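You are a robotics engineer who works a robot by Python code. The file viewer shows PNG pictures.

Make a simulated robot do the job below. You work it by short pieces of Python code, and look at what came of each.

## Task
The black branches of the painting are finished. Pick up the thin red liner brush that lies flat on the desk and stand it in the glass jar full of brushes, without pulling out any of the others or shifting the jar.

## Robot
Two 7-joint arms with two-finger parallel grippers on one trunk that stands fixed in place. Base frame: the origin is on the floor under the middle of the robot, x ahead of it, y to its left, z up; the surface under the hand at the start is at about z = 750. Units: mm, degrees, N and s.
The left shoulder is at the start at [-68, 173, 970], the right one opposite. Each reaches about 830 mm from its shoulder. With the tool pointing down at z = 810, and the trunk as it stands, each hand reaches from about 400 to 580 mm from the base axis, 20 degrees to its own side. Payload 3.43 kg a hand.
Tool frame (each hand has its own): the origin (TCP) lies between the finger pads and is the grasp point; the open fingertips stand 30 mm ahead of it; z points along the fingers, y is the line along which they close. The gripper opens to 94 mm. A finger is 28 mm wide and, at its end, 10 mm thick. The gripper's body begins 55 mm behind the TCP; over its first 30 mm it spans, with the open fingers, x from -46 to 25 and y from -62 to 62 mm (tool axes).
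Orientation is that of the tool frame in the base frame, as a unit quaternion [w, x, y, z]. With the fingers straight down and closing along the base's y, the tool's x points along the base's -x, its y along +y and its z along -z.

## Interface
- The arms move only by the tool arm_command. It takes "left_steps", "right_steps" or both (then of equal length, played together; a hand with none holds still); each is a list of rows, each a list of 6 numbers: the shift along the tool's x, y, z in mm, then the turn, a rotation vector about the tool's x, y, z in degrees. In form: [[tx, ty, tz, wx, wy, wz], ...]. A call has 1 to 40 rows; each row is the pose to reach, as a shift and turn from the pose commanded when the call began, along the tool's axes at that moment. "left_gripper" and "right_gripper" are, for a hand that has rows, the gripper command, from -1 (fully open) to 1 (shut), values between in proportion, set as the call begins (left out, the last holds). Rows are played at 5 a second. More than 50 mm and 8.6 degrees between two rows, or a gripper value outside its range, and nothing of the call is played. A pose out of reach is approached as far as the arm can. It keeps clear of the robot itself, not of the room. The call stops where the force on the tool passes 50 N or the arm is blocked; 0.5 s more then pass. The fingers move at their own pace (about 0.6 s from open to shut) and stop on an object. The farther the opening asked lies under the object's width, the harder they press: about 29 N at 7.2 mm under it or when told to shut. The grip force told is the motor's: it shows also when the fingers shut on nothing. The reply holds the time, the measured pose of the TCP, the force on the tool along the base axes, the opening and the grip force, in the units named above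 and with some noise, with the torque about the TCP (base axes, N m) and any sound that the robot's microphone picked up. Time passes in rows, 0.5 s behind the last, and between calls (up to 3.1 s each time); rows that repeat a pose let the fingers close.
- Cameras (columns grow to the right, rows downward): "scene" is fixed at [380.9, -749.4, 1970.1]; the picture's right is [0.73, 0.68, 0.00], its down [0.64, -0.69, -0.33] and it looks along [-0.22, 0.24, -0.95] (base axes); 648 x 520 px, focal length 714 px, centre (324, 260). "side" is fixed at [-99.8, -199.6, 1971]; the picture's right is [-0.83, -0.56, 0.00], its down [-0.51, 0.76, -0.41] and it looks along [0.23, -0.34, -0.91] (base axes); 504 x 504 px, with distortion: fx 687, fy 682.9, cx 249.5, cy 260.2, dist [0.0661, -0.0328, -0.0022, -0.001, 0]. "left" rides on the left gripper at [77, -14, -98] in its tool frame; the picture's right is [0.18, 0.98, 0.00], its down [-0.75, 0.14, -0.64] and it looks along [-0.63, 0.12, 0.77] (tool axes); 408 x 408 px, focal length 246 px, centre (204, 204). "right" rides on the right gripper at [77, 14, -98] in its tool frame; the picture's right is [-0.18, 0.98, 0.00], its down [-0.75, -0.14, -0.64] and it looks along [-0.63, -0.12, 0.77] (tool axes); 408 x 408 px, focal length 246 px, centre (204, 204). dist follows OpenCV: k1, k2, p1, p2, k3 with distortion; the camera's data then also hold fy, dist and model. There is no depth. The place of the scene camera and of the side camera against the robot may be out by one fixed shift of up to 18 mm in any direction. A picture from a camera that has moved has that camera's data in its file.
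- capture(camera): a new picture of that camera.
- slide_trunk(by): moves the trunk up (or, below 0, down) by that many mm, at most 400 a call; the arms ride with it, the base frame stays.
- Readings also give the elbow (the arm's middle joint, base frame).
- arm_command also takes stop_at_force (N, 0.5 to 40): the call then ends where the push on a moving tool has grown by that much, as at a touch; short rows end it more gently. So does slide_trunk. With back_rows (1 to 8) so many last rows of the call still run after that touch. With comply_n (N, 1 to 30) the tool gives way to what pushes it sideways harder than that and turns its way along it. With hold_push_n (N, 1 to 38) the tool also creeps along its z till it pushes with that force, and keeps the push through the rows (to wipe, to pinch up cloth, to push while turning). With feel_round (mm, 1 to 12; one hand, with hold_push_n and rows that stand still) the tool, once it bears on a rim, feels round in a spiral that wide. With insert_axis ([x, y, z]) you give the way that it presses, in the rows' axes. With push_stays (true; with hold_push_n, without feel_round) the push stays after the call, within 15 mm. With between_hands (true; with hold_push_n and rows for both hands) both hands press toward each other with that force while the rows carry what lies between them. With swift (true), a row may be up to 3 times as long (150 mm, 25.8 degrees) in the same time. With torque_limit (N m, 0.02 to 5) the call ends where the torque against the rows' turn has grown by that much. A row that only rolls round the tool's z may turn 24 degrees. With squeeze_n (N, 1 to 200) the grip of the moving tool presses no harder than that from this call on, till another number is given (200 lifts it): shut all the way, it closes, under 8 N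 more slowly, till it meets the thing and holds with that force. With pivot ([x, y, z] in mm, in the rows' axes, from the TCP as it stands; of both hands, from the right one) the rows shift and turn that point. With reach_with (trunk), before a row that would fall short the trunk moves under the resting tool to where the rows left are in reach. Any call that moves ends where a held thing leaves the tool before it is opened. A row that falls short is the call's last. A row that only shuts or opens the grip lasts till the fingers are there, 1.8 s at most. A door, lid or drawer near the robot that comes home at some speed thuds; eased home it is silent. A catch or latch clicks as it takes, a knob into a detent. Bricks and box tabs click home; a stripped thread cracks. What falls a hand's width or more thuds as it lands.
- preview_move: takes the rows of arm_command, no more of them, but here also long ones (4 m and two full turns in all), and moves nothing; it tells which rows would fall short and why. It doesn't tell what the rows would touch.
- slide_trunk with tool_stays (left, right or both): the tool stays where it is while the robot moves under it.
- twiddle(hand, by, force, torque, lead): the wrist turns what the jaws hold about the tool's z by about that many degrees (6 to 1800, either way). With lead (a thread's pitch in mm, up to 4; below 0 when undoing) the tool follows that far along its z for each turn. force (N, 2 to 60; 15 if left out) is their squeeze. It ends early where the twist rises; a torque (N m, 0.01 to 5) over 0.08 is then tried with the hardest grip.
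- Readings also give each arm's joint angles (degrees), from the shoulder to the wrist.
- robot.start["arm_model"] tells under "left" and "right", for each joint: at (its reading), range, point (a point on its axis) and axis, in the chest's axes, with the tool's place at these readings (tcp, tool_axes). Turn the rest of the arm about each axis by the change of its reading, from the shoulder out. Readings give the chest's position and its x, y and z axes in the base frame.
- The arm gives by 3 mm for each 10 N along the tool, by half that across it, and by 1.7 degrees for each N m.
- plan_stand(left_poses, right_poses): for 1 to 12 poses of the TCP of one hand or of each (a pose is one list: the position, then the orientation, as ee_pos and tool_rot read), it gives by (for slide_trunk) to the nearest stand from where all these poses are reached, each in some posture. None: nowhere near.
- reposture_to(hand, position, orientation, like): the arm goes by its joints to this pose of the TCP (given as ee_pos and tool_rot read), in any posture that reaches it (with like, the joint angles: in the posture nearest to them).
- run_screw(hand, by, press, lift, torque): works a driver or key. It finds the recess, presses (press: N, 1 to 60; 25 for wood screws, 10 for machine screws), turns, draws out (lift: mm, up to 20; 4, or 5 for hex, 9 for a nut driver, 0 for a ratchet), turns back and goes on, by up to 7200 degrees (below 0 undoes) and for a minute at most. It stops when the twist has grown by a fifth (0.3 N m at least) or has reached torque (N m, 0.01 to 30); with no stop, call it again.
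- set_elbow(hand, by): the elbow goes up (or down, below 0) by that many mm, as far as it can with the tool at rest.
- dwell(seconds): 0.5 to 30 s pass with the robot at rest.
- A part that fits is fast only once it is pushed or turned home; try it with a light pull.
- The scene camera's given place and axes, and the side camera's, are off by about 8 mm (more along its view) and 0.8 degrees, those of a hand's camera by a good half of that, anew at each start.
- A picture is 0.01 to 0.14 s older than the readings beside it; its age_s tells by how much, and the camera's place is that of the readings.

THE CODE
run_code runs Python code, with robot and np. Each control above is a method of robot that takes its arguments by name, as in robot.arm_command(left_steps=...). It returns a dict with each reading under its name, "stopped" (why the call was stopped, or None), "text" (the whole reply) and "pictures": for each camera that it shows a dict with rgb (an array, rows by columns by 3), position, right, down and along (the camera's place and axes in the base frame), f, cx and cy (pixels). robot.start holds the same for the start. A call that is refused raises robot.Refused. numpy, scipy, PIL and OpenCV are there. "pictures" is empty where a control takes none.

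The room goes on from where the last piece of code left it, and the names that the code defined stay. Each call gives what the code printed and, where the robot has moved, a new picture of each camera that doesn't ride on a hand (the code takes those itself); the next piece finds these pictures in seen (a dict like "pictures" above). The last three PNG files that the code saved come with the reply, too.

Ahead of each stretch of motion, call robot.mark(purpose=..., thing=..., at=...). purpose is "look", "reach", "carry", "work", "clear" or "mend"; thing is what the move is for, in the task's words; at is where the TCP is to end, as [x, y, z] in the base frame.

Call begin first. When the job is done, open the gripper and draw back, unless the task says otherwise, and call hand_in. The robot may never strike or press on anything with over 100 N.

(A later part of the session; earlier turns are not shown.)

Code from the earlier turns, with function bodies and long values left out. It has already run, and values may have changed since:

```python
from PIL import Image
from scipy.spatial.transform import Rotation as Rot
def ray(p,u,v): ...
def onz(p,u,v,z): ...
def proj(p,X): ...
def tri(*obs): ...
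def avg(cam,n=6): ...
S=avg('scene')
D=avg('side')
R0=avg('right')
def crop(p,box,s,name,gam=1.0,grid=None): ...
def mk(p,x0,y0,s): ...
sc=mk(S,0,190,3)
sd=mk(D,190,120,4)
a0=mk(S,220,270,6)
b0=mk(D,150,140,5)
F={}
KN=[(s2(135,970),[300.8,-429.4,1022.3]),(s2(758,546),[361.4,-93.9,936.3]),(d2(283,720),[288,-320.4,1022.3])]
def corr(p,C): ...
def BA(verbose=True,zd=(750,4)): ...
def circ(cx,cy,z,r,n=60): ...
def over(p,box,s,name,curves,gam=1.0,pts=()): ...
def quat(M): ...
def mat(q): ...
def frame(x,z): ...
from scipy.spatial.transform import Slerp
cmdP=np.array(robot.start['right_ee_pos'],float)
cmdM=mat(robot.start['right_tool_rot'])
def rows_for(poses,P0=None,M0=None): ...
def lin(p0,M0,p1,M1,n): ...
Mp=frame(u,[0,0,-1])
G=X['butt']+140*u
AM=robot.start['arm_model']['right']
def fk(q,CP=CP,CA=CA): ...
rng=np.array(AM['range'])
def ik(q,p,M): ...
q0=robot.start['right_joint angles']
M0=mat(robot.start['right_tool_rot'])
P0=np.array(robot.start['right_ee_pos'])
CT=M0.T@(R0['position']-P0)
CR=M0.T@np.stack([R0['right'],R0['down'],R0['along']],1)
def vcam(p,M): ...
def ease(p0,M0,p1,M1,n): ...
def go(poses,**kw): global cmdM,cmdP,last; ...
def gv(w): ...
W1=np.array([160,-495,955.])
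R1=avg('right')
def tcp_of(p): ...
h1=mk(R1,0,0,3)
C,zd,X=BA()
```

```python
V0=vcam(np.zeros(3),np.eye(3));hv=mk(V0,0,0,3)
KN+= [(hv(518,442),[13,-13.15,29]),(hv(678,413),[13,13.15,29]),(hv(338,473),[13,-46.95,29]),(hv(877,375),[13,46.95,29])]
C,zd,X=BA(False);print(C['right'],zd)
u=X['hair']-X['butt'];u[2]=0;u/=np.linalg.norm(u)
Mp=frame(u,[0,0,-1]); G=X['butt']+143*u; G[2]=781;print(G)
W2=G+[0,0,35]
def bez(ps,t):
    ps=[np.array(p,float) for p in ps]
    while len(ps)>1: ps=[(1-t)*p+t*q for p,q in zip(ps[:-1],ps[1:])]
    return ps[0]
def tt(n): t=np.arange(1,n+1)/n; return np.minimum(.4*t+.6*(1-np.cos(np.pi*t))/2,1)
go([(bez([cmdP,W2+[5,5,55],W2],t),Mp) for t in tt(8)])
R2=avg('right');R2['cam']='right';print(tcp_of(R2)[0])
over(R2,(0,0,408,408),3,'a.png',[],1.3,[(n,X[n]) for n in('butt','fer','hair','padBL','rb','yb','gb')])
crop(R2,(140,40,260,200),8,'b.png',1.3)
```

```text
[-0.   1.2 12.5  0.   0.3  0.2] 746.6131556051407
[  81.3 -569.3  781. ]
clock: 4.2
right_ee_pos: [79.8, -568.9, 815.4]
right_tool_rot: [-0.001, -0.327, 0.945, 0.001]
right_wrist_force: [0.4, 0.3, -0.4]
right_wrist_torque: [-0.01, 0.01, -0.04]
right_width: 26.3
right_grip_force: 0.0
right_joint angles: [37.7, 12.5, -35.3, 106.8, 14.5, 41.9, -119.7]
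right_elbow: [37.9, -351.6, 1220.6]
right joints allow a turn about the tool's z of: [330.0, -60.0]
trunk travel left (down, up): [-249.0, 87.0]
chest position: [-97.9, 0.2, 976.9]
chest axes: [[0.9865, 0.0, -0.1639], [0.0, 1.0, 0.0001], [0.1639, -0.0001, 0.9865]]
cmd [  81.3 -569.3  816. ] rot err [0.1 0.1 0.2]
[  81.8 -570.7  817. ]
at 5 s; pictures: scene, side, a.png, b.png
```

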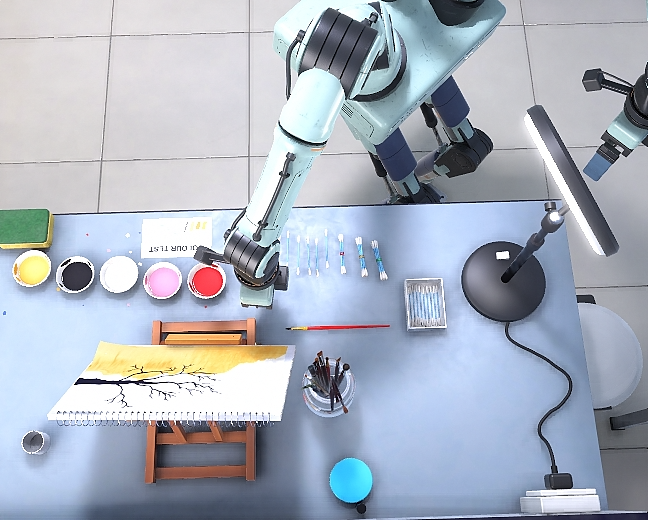

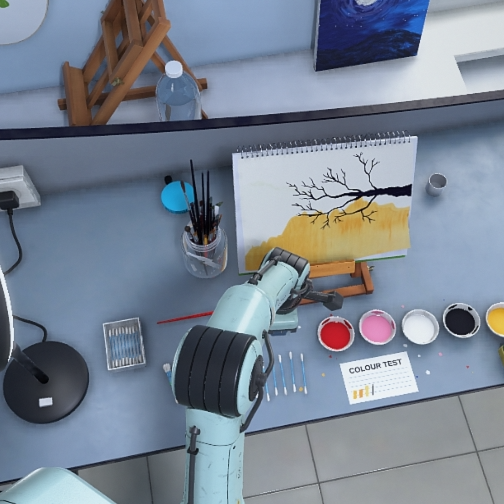

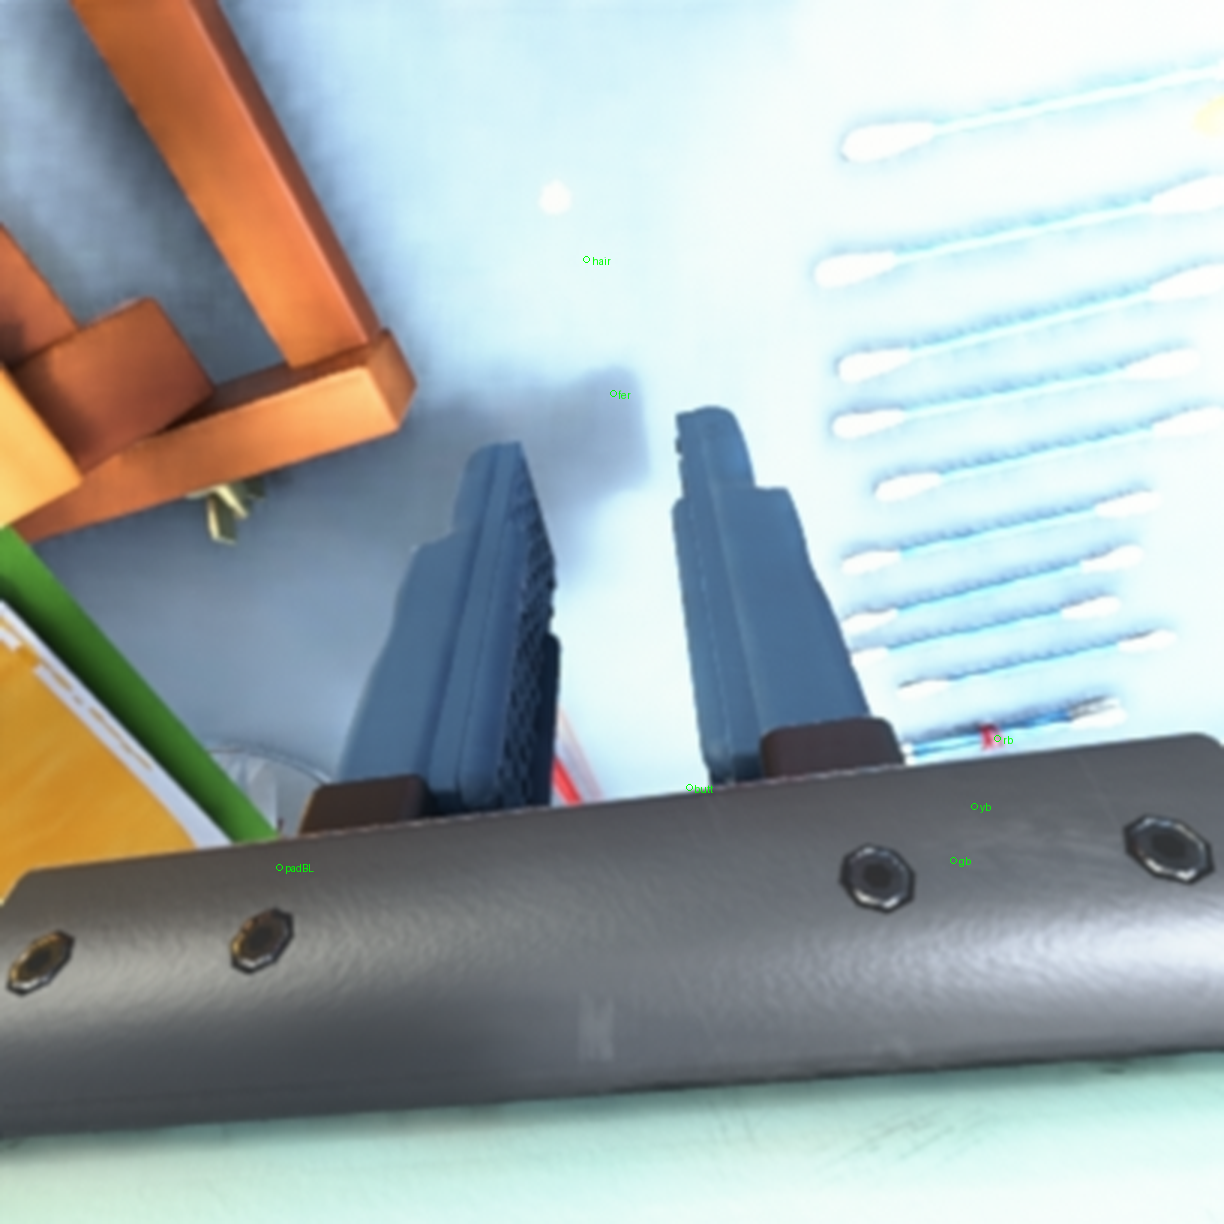

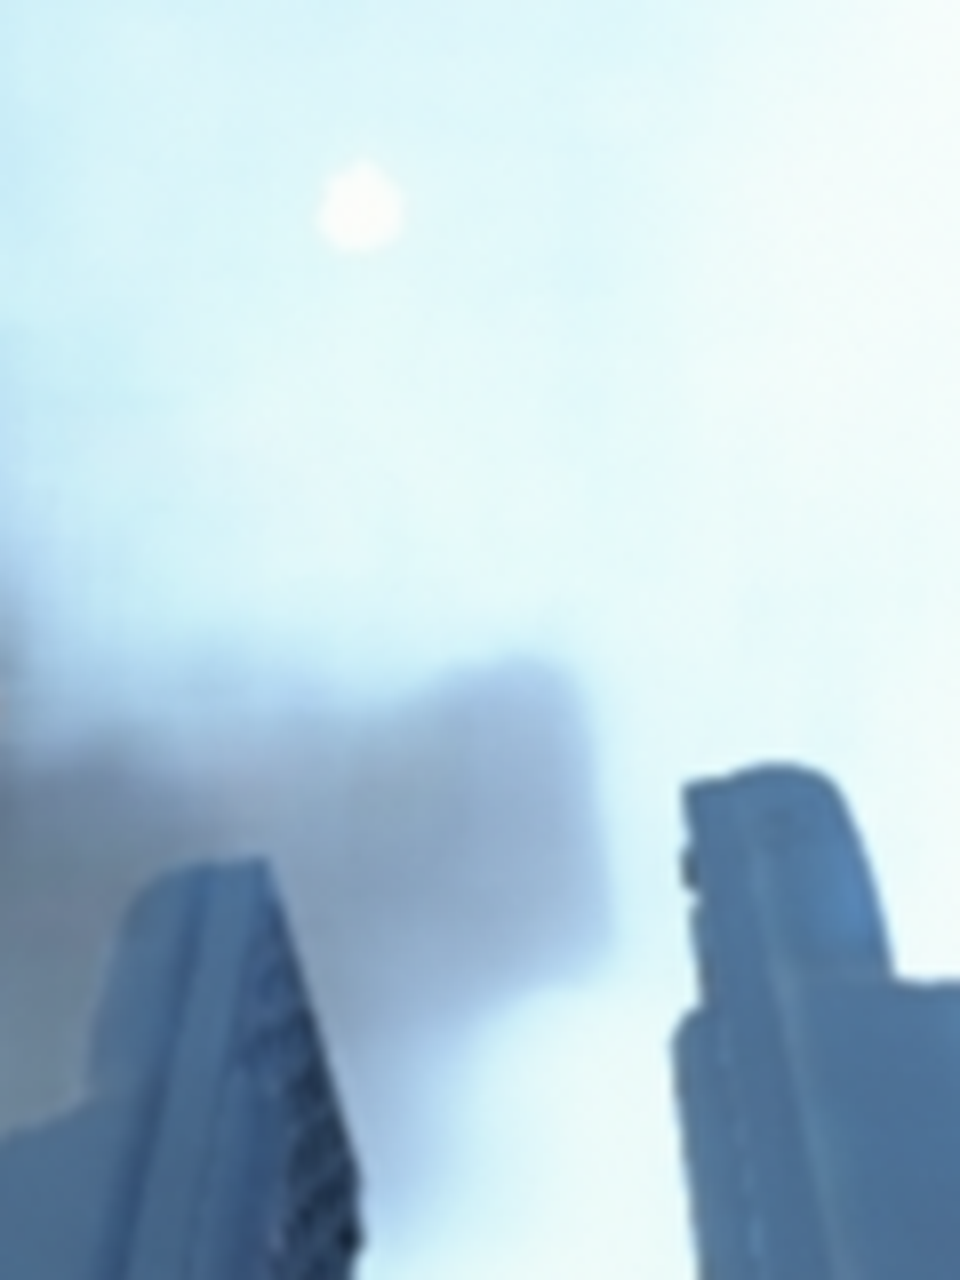

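```python
S2=avg('scene');S2['cam']='scene';D2=avg('side');D2['cam']='side';R3=avg('right');R3['cam']='right'
print(tcp_of(R3)[0])
crop(S2,(230,270,420,430),6,'a.png',1.1)
crop(R3,(0,0,408,408),3,'b.png',1.5)
df=np.abs(S2['rgb']-S['rgb']).max(2);df2=np.abs(S2['rgb']-seen['scene']['rgb']).max(2)
Image.fromarray(np.clip(np.hstack([df,df2])*3,0,255).astype(np.uint8)).save('c.png')
```

```text
[  81.8 -570.7  817. ]
at 5 s; pictures: a.png, b.png, c.png
```

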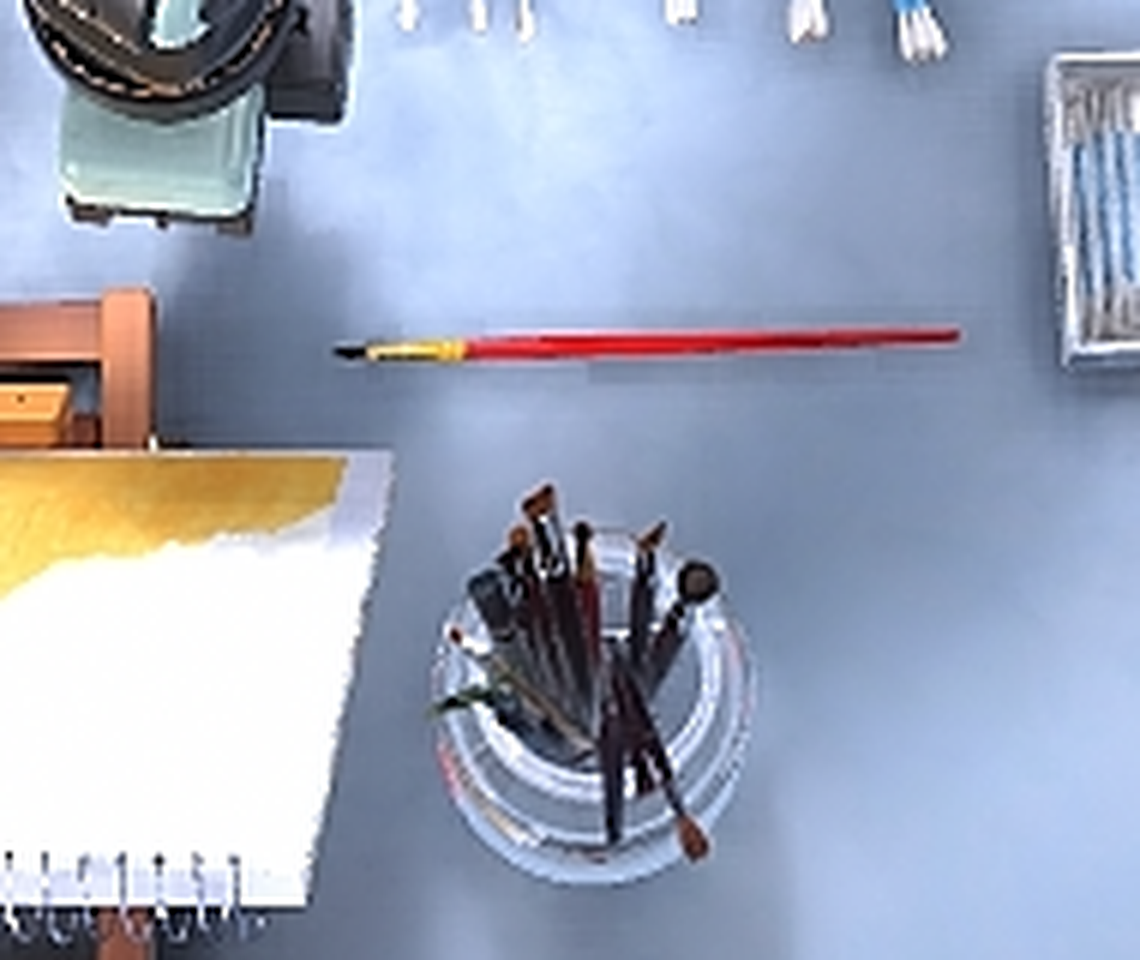

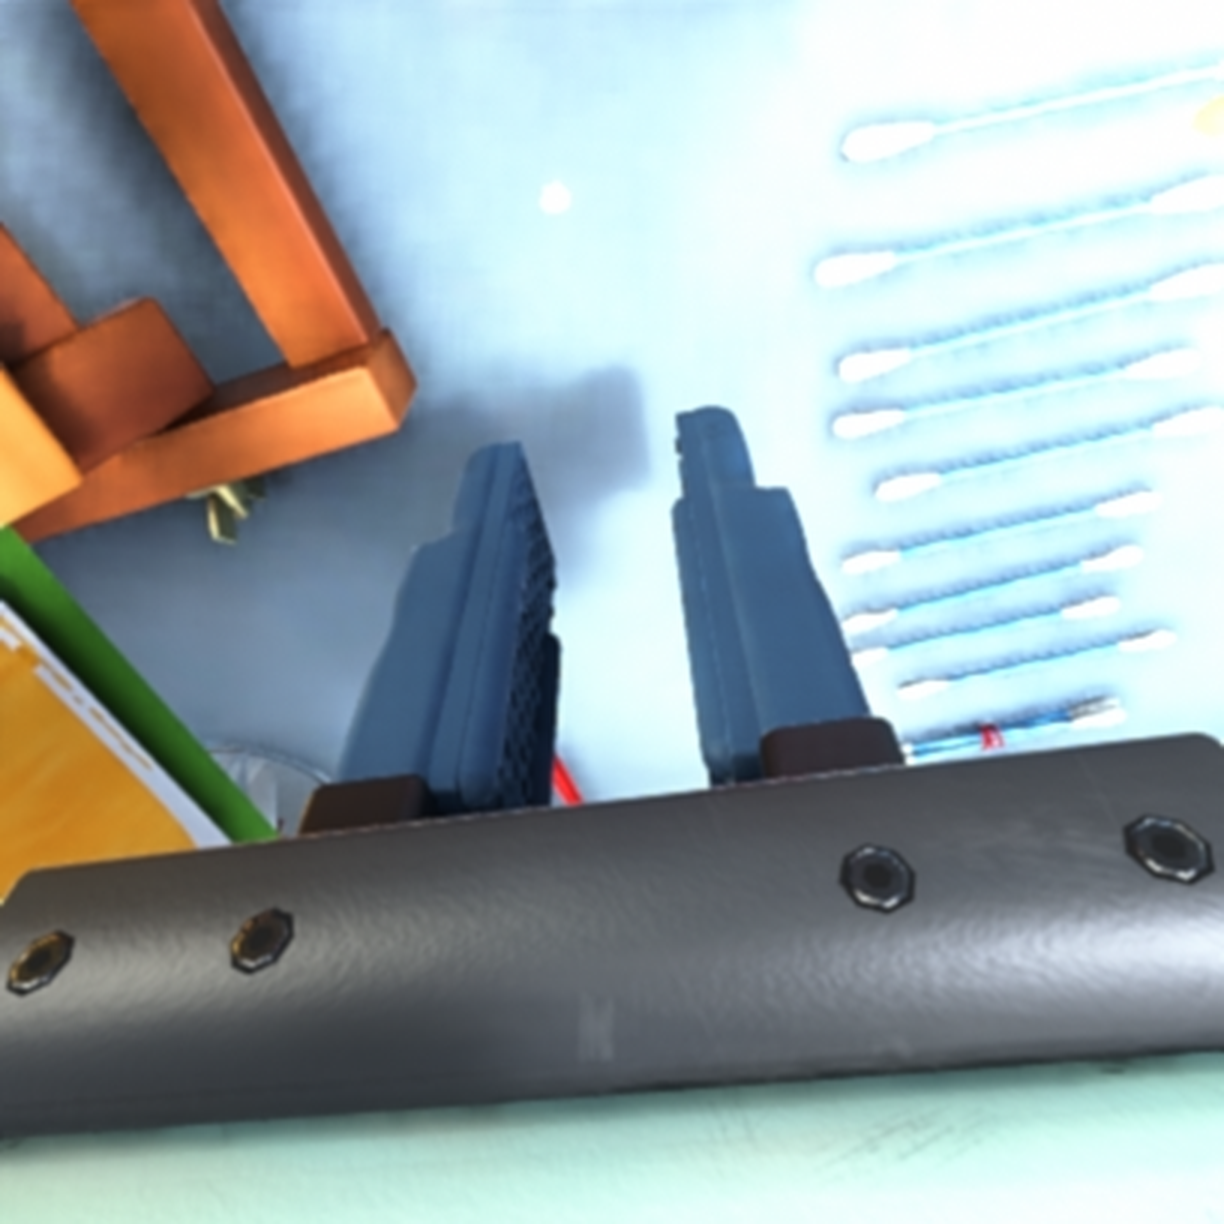

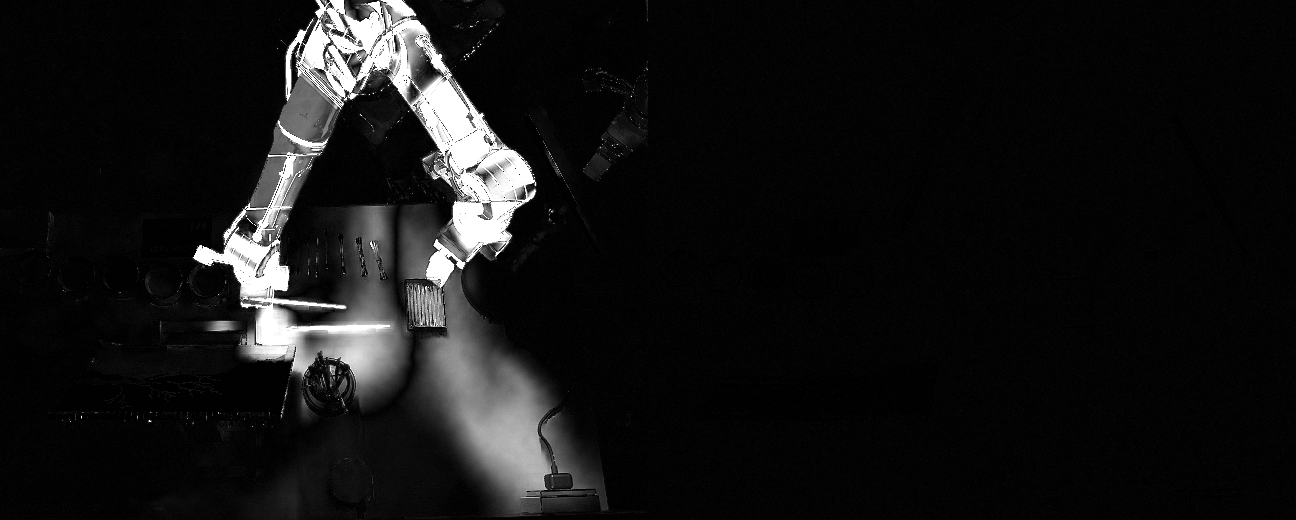

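```python
h3=mk(R3,0,0,3);n2=mk(S2,230,270,6)
F['rb'][0].append(h3(991,737))
F['wdot']=([h3(555,198),a0(131,177),b0(746,936)],0)
C,zd,X=BA()
crop(S,(236,225,396,285),8,'a.png',1.8)
crop(D,(222,345,322,405),10,'b.png',1.0)
crop(S2,(180,215,330,365),7,'c.png',0.8)
def cr(o): return (corr(o[0],C),o[1],o[2])
B1=onz(*cr(n2(960,334)),zd+2);F1=onz(*cr(n2(466,350)),zd+3.7);H1=onz(*cr(n2(368,352)),zd+4);T1=onz(*cr(n2(333,353)),zd+4)
print(B1,F1,H1,T1,np.linalg.norm(F1-B1),np.linalg.norm(T1-B1))
Vc=corr(V0,C)
for px in ((22,873),(1212,733),(0,905)):
    o,d=ray(*cr(hv(*px)));print('rail',o+d*(-55-o[2])/d[2],o+d*(25-o[0])/d[0])
pT,MT=tcp_of(R3)
for px,z in (((240,232),872),((75,220),872),((150,212),885),((150,185),925),((350,120),915)):
    print(px,MT.T@(onz(*cr(n2(*px)),z)-pT))
```

```text
{'scene': array([ 1.2, -1.7, -2.8, -0.6,  0.2, -0.5]), 'side': array([ 0.6, -1.1,  3.3,  0.2,  0.3, -0.2]), 'right': array([ 0.4,  0.9, 12.2, -0.1,  0.2,  0. ]), 'left': array([-2.4,  0.9, -3.1, -0. , -0.2, -0.1]), 'sh': array([1.3, 1.1, 3.6])} desk 747.6555069892886
c1 [-138.2 -668.7  747.6] [0.2, 0.2]
c2 [ -48.  -579.   747.6] [0.3, 0.3]
c3 [-102.3 -524.7  747.7] [0.5, 0.5]
c4 [-192.4 -614.7  747.7] [0.1, 0.1]
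rd [-243.7 -704.5  747.7] [0.1, 0.1]
wd [-189.4 -655.3  747.7] [0.1, 0.1]
pd [-192.1 -698.4  747.6] [0.1, 0.1]
y1 [ -35.  -544.4  747.7] [0.1, 0.1]
y2 [ -15.4 -499.2  747.7] [0.1, 0.1]
p2 [ -89.6 -742.4  747.7] [0.0, 0.0]
r2 [  13.5 -651.4  747.7] [0.1, 0.1]
padTL [ 275.7 -711.2  999.2] [0.1, 0.1]
padTR [  40.1 -927.3  980.1] [0.3, 0.4]
padBL [ 188.4 -600.1  814.1] [0.0, 1.0, 0.3]
lid [ 397.8 -691.5  764.3] [0.3, 0.5, 0.4]
sw [ 337.8 -225.1  773.2] [0.6, 0.4, 0.2, 0.2]
bx1 [ 240.5 -376.9  771.5] [0.1, 0.3]
bx2 [ 302.9 -439.3  766.8] [0.6, 0.4, 0.4]
bx3 [ 348.3 -393.6  769.4] [0.5, 0.5, 0.4]
bx4 [ 286.  -331.7  769.7] [0.2, 0.3]
pole [ 367.7 -254.8  770.4] [0.1, 0.1, 0.2]
butt [ 194.5 -482.   749.6] [0.3, 0.2, 0.3]
fer [  80.2 -571.9  751.7] [0.1, 0.1]
hair [  58.3 -589.2  752.3] [0.2, 0.2]
mop [ 283.5 -584.9  917.7] [0.1, 0.1, 0.1]
brown [ 330.7 -638.4  958.4] [0.2, 0.2]
green [ 258.8 -655.8  930.8] [0.1, 0.1]
tall1 [ 317.8 -654.7 1014.4] [0.1, 0.1]
rb [ 122.5 -414.1  754.2] [0.4, 0.4, 0.5]
yb [ 151.6 -394.3  755.5] [0.2, 0.3]
gb [ 179.2 -377.7  756.4] [0.1, 0.1]
wdot [  50.7 -598.   747.7] [0.3, 0.4, 0.8]
[array([-0.1, -0.9]), array([ 0.6, -0.7]), array([-0.1, -0.8]), array([ 1.3, -0.7]), array([-2.1,  0.3]), array([ 0.4, -0.5]), array([-0.5,  1.3])]
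[ 274.1 -453.   749.7] [ 172.3 -555.9  751.4] [ 151.9 -576.   751.7] [ 144.7 -583.3  751.7] 144.82570844414167 183.65404220011504
rail [ 21.7 -46.5 -55. ] [ 25.  -42.3 -57.4]
rail [ 22.5  46.9 -55. ] [ 25.   45.  -56.9]
rail [ 17.4 -52.  -55. ] [ 25.  -42.4 -60. ]
(240, 232) [-22.2 -45.  -55.2]
(75, 220) [ 21.9 -45.8 -55.3]
(150, 212) [  0.8 -45.  -68.2]
(150, 185) [  -3.1  -48.  -108.3]
(350, 120) [-51.1 -23.5 -98.1]
at 5 s; pictures: a.png, b.png, c.png
```

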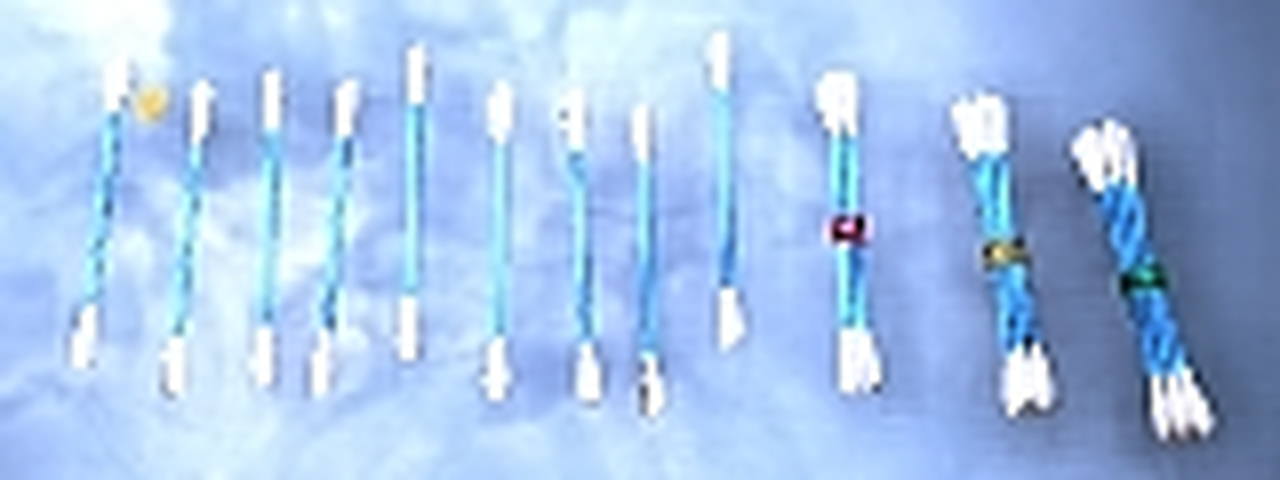

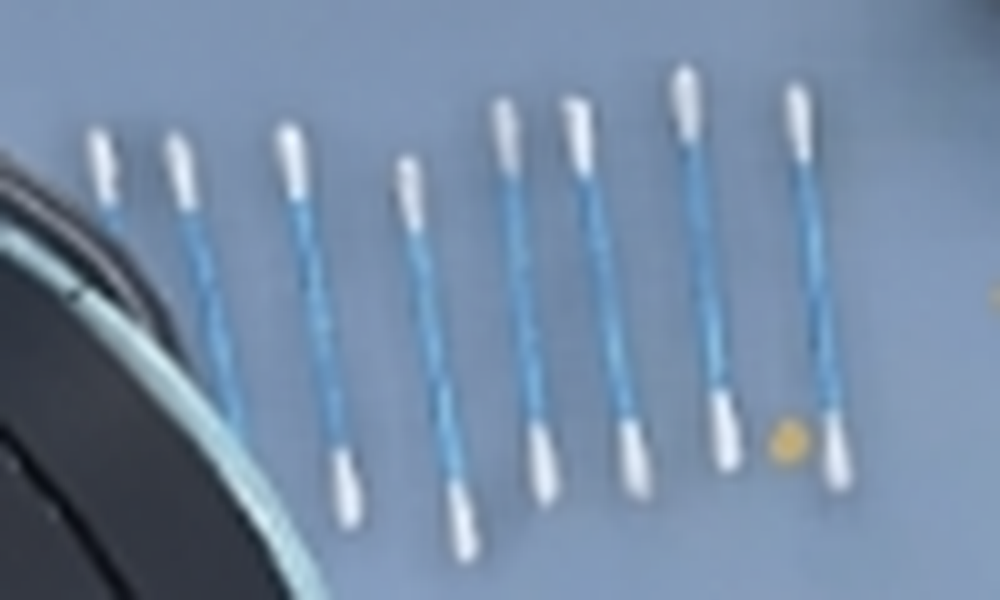

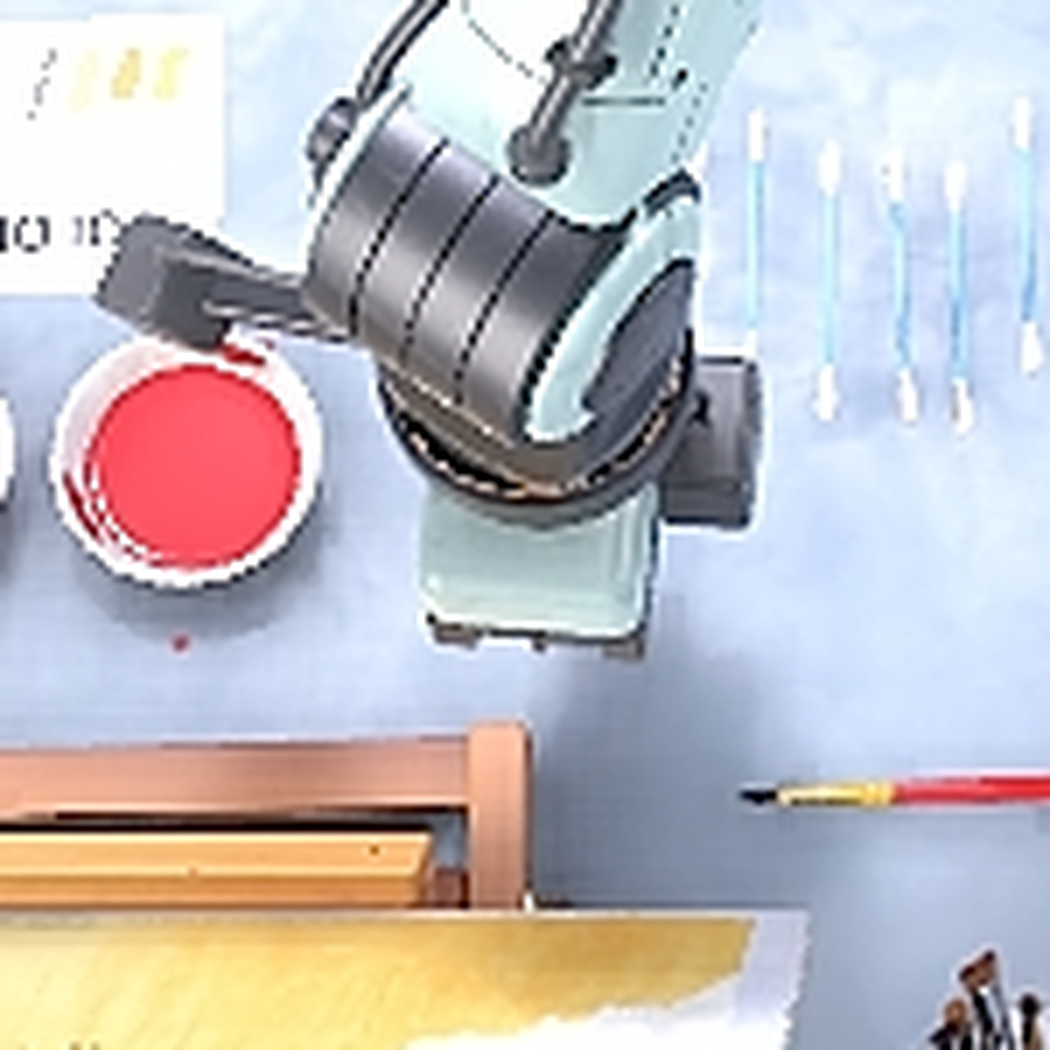

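```python
ss=mk(S,236,225,8);ds=mk(D,222,345,10)
n3={1:(888,141),2:(856,268),3:(874,365),4:(868,423),5:(909,486),6:(872,560),7:(869,620),9:(925,688)}
f3={4:(1162,362),6:(1127,503),7:(1111,557),8:(1090,607),9:(1146,640)}
ns={1:(85,336),2:(176,366),3:(264,357),4:(322,366),5:(407,328),6:(496,369),7:(588,373),8:(651,385),9:(729,317)}
fs={4:(346,110),5:(416,74),6:(501,112),7:(572,119),8:(641,134),9:(720,61)}
nd={1:(799,122),2:(686,103),3:(580,136),4:(507,137),5:(411,194),6:(292,161),7:(181,171),8:(104,166)}
fd={4:(543,464),5:(463,521),6:(347,488)}
n1={6:(731,22),7:(738,101),8:(736,153),9:(791,195)};f1={8:(920,88),9:(973,131)}
for tag,sets in (('n',((h3,n3),(ss,ns),(ds,nd),(h1,n1))),('f',((h3,f3),(ss,fs),(ds,fd),(h1,f1)))):
    for i in range(1,10):
        ob=[m(*d[i]) for m,d in sets if i in d]
        if len(ob)>1: F['sw'+tag+str(i)]=(ob,2.4)
C,zd,X=BA(False);print(C,zd,X['padBL'])
B1=onz(*cr(n2(960,334)),zd+2);F1=onz(*cr(n2(466,350)),zd+3.7);H1=onz(*cr(n2(368,352)),zd+4)
u=H1-B1;u[2]=0;u/=np.linalg.norm(u);Mp=frame(u,[0,0,-1]);G=F1-5*u;G[2]=zd+31
print(G,'pad corner in tool',Mp.T@(X['padBL']-G),Mp.T@(X['padTL']-G))
W3=G+[0,0,27]
assert (Mp.T@(X['padBL']-G))[1]<-39
robot.mark(purpose='reach',thing='thin red liner brush',at=[float(x) for x in G])
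sl=Slerp([0,1],Rot.from_matrix([cmdM,Mp]))
go([(bez([cmdP,W3+25*u+12*Mp[:,1]+[0,0,10],W3],t),sl(t).as_matrix()) for t in tt(6)],right_gripper=gv(22))
R4=avg('right');R4['cam']='right';print(tcp_of(R4)[0])
over(R4,(0,0,408,408),3,'a.png',[],1.3,[('B',B1),('F',F1),('H',H1),('pad',X['padBL'])])
crop(R4,(150,70,260,220),8,'b.png',1.3)
```

```text
{'scene': array([ 1.6, -1.8, -3.2, -0.7,  0.1, -0.5]), 'side': array([ 0.6, -0.8,  3.8,  0.3,  0.4, -0.3]), 'right': array([ 0.7,  0.6, 11.8, -0.2,  0.1, -0.2]), 'left': array([-2.7,  0.9, -3.5, -0. , -0.2, -0.2]), 'sh': array([1.8, 3.2, 3. ])} 749.6144186429023 [ 188.6 -600.2  815.5]
[ 175.9 -552.9  780.6] pad corner in tool [ 24.6 -42.4 -34.9] [  41.6 -182.2 -219.8]
clock: 6.2
right_ee_pos: [175.2, -554.5, 805.9]
right_tool_rot: [0.0, -0.385, 0.923, -0.001]
right_wrist_force: [-0.7, 0.4, -0.2]
right_wrist_torque: [-0.05, 0.0, 0.01]
right_width: 21.9
right_grip_force: 0.0
right_joint angles: [28.9, 17.2, -31.6, 100.3, 9.4, 42.9, -110.1]
right_elbow: [71.9, -350.7, 1202.6]
right joints allow a turn about the tool's z of: [320.0, -70.0]
trunk travel left (down, up): [-249.0, 87.0]
chest position: [-97.9, 0.3, 976.9]
chest axes: [[0.9865, 0.0, -0.1639], [0.0, 1.0, 0.0], [0.1639, 0.0, 0.9865]]
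cmd [ 175.9 -552.9  807.6] rot err [-0.1 -0.   0.1]
[ 175.3 -552.8  807.1]
at 6 s; pictures: scene, side, a.png, b.png
```

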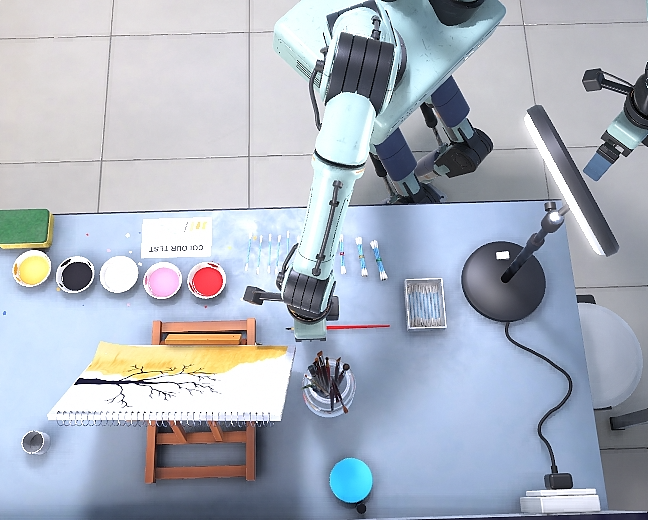

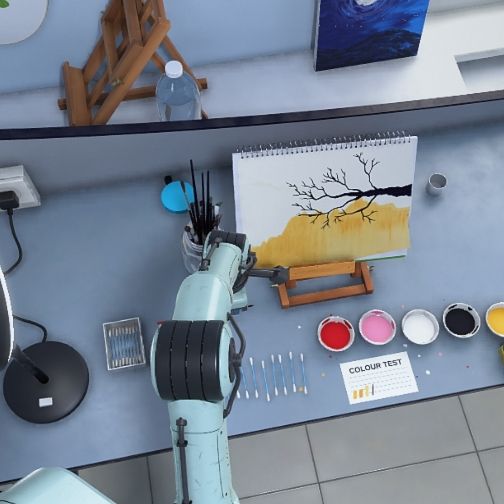

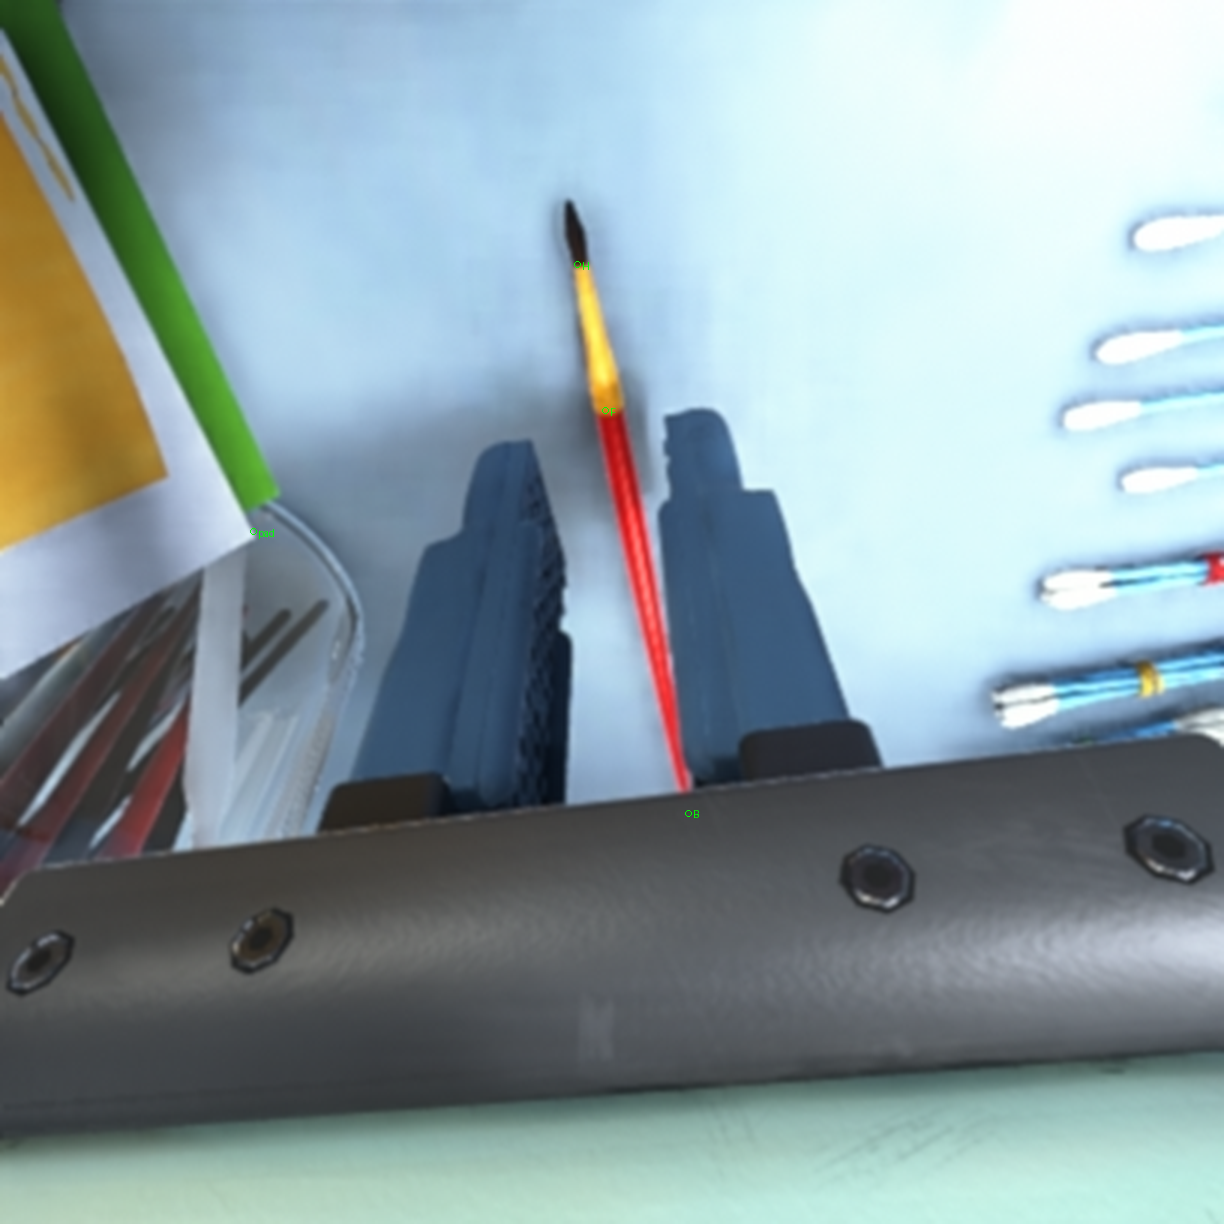

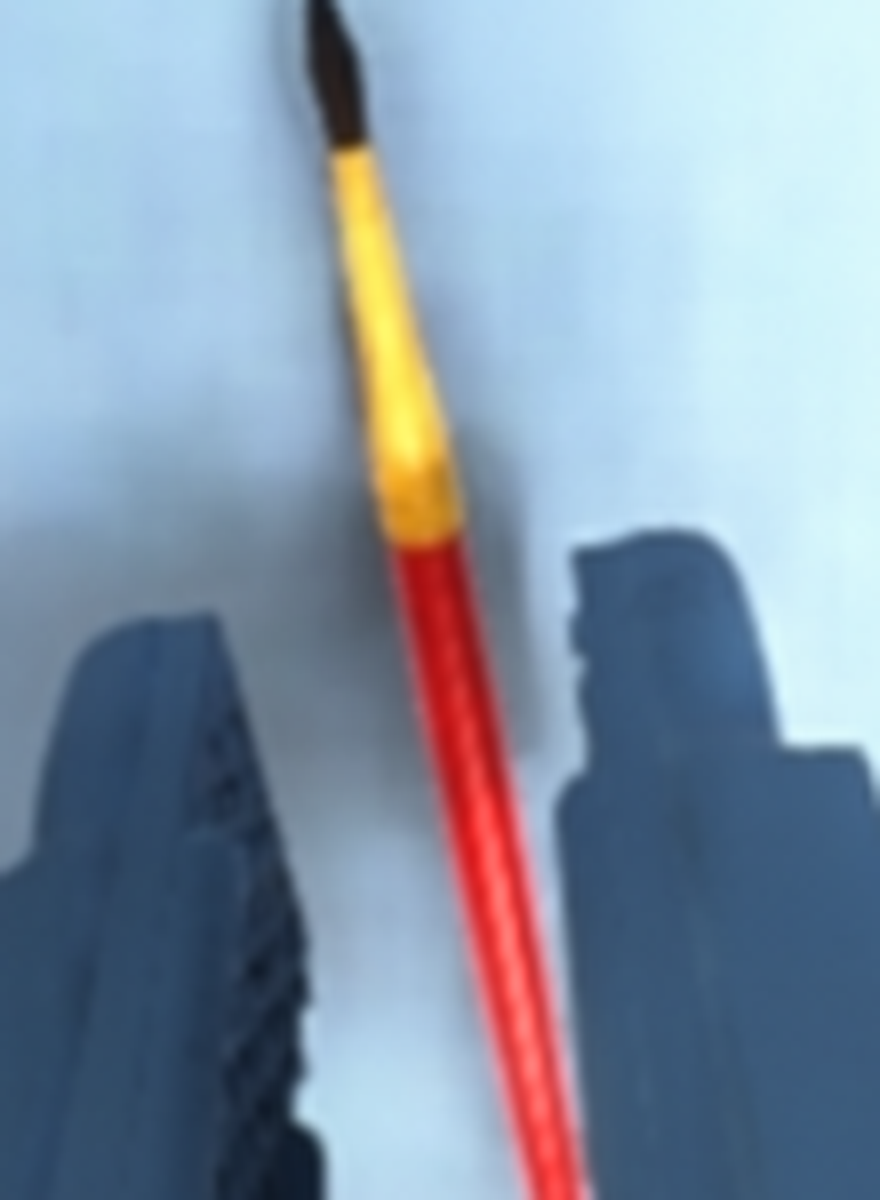

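```python
h4=mk(R4,0,0,3)
Fh=onz(*cr(h4(609,412)),zd+3.5);Hh=onz(*cr(h4(581,265)),zd+3.7);Eh=onz(*cr(h4(685,785)),zd+2)
print([Mp.T@(p-G) for p in (Hh,Fh,Eh)])
G2=G+Mp[:,1]*float((Mp.T@(Fh-G))[1]);G2[2]=780.7
ps=[(np.r_[G2[:2],z],Mp) for z in (803,798,793,788.5,785,783,781.7,780.7)]
go(ps,stop_at_force=4)
R5=avg('right');R5['cam']='right';print(tcp_of(R5)[0])
crop(R5,(0,0,408,408),3,'a.png',1.1)
```

```text
[array([33.3,  0.9, 27.3]), array([ 4.5,  0.7, 27.5]), array([-124.3,    1.1,   29. ])]
clock: 8.1
right_ee_pos: [174.3, -553.0, 779.7]
right_tool_rot: [0.0, -0.384, 0.923, -0.001]
right_wrist_force: [0.1, -1.0, 0.4]
right_wrist_torque: [-0.03, -0.02, 0.01]
right_width: 21.9
right_grip_force: 0.1
right_joint angles: [30.9, 20.4, -30.1, 100.7, 11.9, 39.5, -112.1]
right_elbow: [84.2, -356.1, 1194.1]
right joints allow a turn about the tool's z of: [320.0, -70.0]
trunk travel left (down, up): [-249.0, 87.0]
chest position: [-97.9, 0.3, 976.9]
chest axes: [[0.9865, 0.0, -0.1639], [0.0, 1.0, 0.0], [0.1639, 0.0, 0.9865]]
cmd [ 175.4 -552.4  780.7] rot err [-0.1 -0.   0. ]
[ 175.9 -552.2  782. ]
at 8 s; pictures: scene, side, a.png
```

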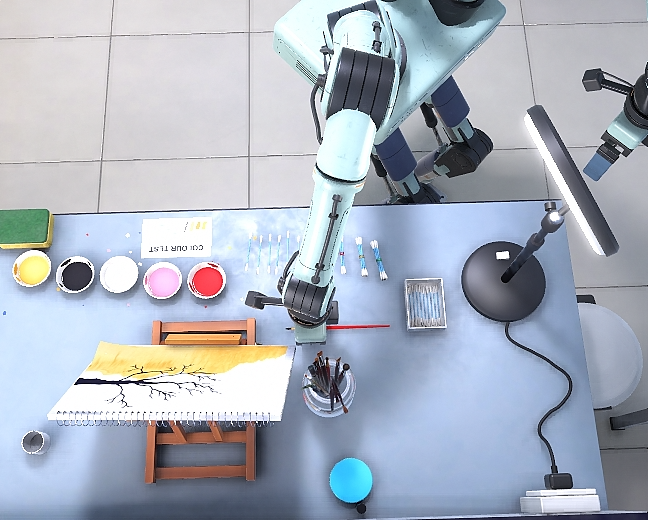

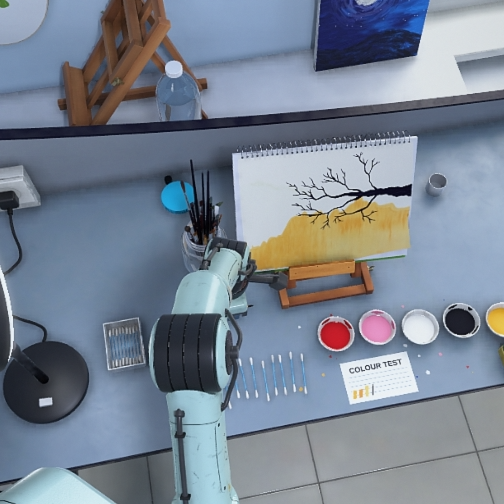

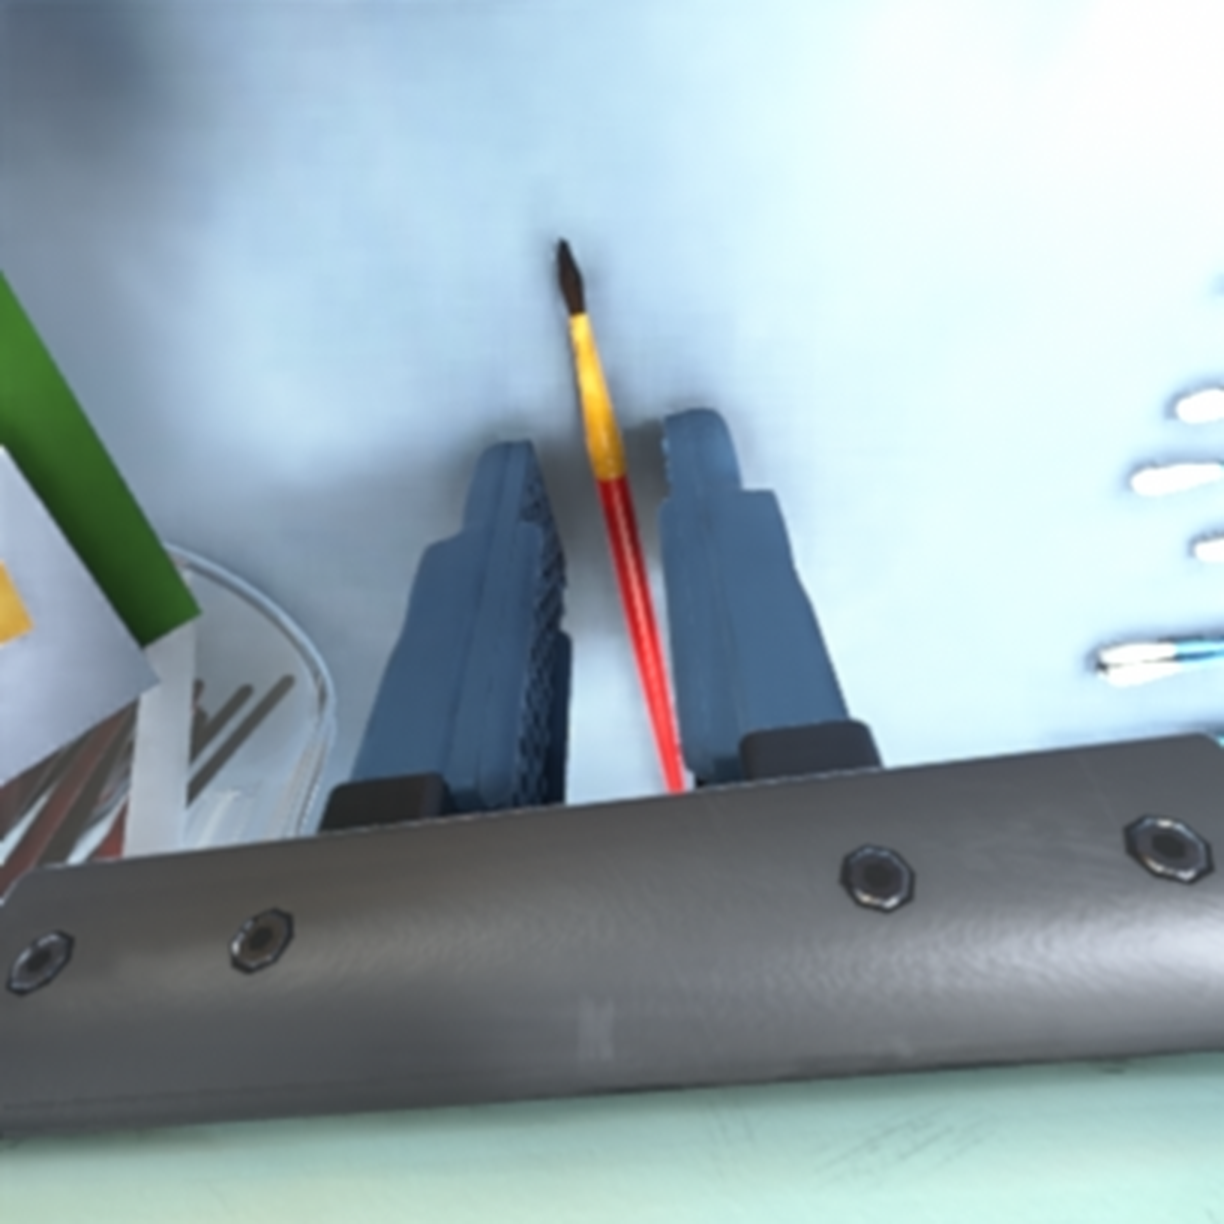

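```python
def brushfeat(p,u0,v0,u1,v1):
    # profile along the brush; returns subpixel hair/ferrule and ferrule/handle borders
    from scipy.ndimage import map_coordinates as mc
    t=np.linspace(0,1,800);U=u0+(u1-u0)*t;V=v0+(v1-v0)*t
    g=np.mean([mc(p['rgb'][:,:,1],[V,U+o],order=1) for o in(-1,0,1)],0)
    from scipy.ndimage import gaussian_filter1d as gf
    dg=gf(g,10,order=1);i=np.argmax(dg);j=np.argmin(dg)
    return (U[i],V[i]),(U[j],V[j])
e4=brushfeat(R4,576/3-.5,245/3-.5,613/3-.5,432/3-.5);e5=brushfeat(R5,573/3-.5,294/3-.5,615/3-.5,499/3-.5)
print(e4,e5)
Va=corr(vcam(np.array([0,-.7,-26.9]),np.eye(3)),C);Vb=corr(V0,C)
for k in(0,1): print(tri((Va,*e4[k]),(Vb,*e5[k])))
print(tri((Va,569/3-.5,199/3-.5),(Vb,562/3-.5,238/3-.5)))
print('pad',tri((Va,256/3-.5,538/3-.5),(Vb,160/3-.5,683/3-.5)))
crop(R5,(145,110,260,200),10,'a.png',1.0)
```

```text
((np.float64(192.9046725073008), np.float64(88.26595744680851)), (np.float64(202.70650813516897), np.float64(137.80496453900707))) ((np.float64(191.9543178973717), np.float64(104.59845640383813)), (np.float64(203.1683354192741), np.float64(159.33354192740927)))
(array([30.8, -0.3, 33.5]), [0.6, 0.6])
(array([ 1.4, -0.1, 31.1]), [0.5, 0.5])
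(array([41.2, -0.6, 38.9]), [0.4, 0.4])
pad (array([ 22.1, -44.8, -33.3]), [0.2, 0.2])
at 8 s; pictures: a.png
```

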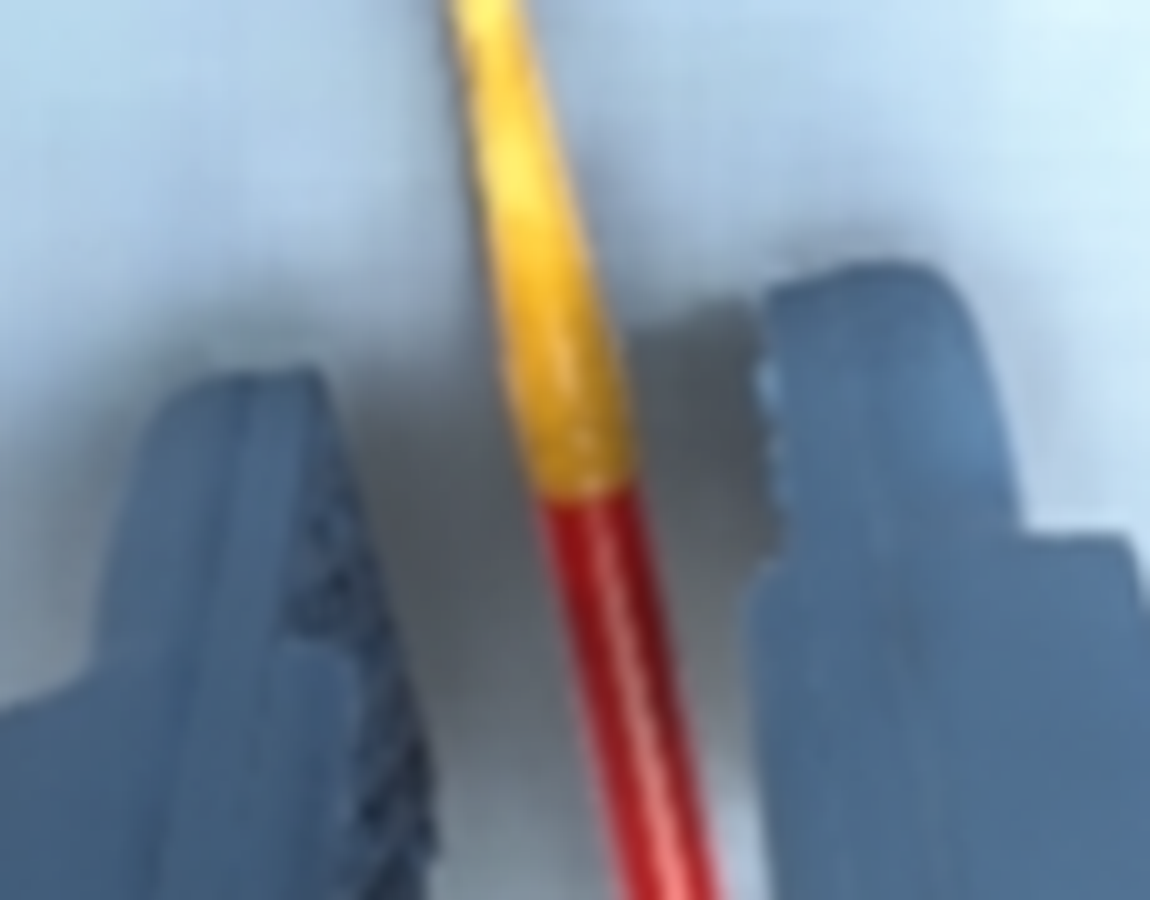

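```python
G3=cmdP-[0,0,1.0]
go([(G3,Mp)]*5,right_gripper=1,squeeze_n=18)
R6=avg('right');R6['cam']='right';print(tcp_of(R6)[0])
crop(R6,(120,60,290,280),5,'a.png',1.0)
```

```text
clock: 9.4
right_ee_pos: [175.9, -553.2, 780.2]
right_tool_rot: [0.001, -0.384, 0.923, -0.002]
right_wrist_force: [0.5, -0.7, 2.5]
right_mean force: [0.08, -0.74, 2.07]
right_wrist_torque: [-0.05, -0.04, 0.01]
right_width: 4.7
right_grip_force: 17.6
right_joint angles: [31.1, 20.5, -30.0, 100.7, 12.1, 39.4, -112.2]
right_elbow: [81.8, -353.8, 1192.4]
right joints allow a turn about the tool's z of: [320.0, -70.0]
trunk travel left (down, up): [-249.0, 87.0]
chest position: [-97.8, 0.3, 977.0]
chest axes: [[0.9865, 0.0, -0.1639], [0.0, 1.0, 0.0], [0.1639, 0.0, 0.9865]]
cmd [ 175.4 -552.4  779.7] rot err [-0.2 -0.2  0. ]
[ 174.7 -553.6  780.8]
at 9 s; pictures: scene, side, a.png
```

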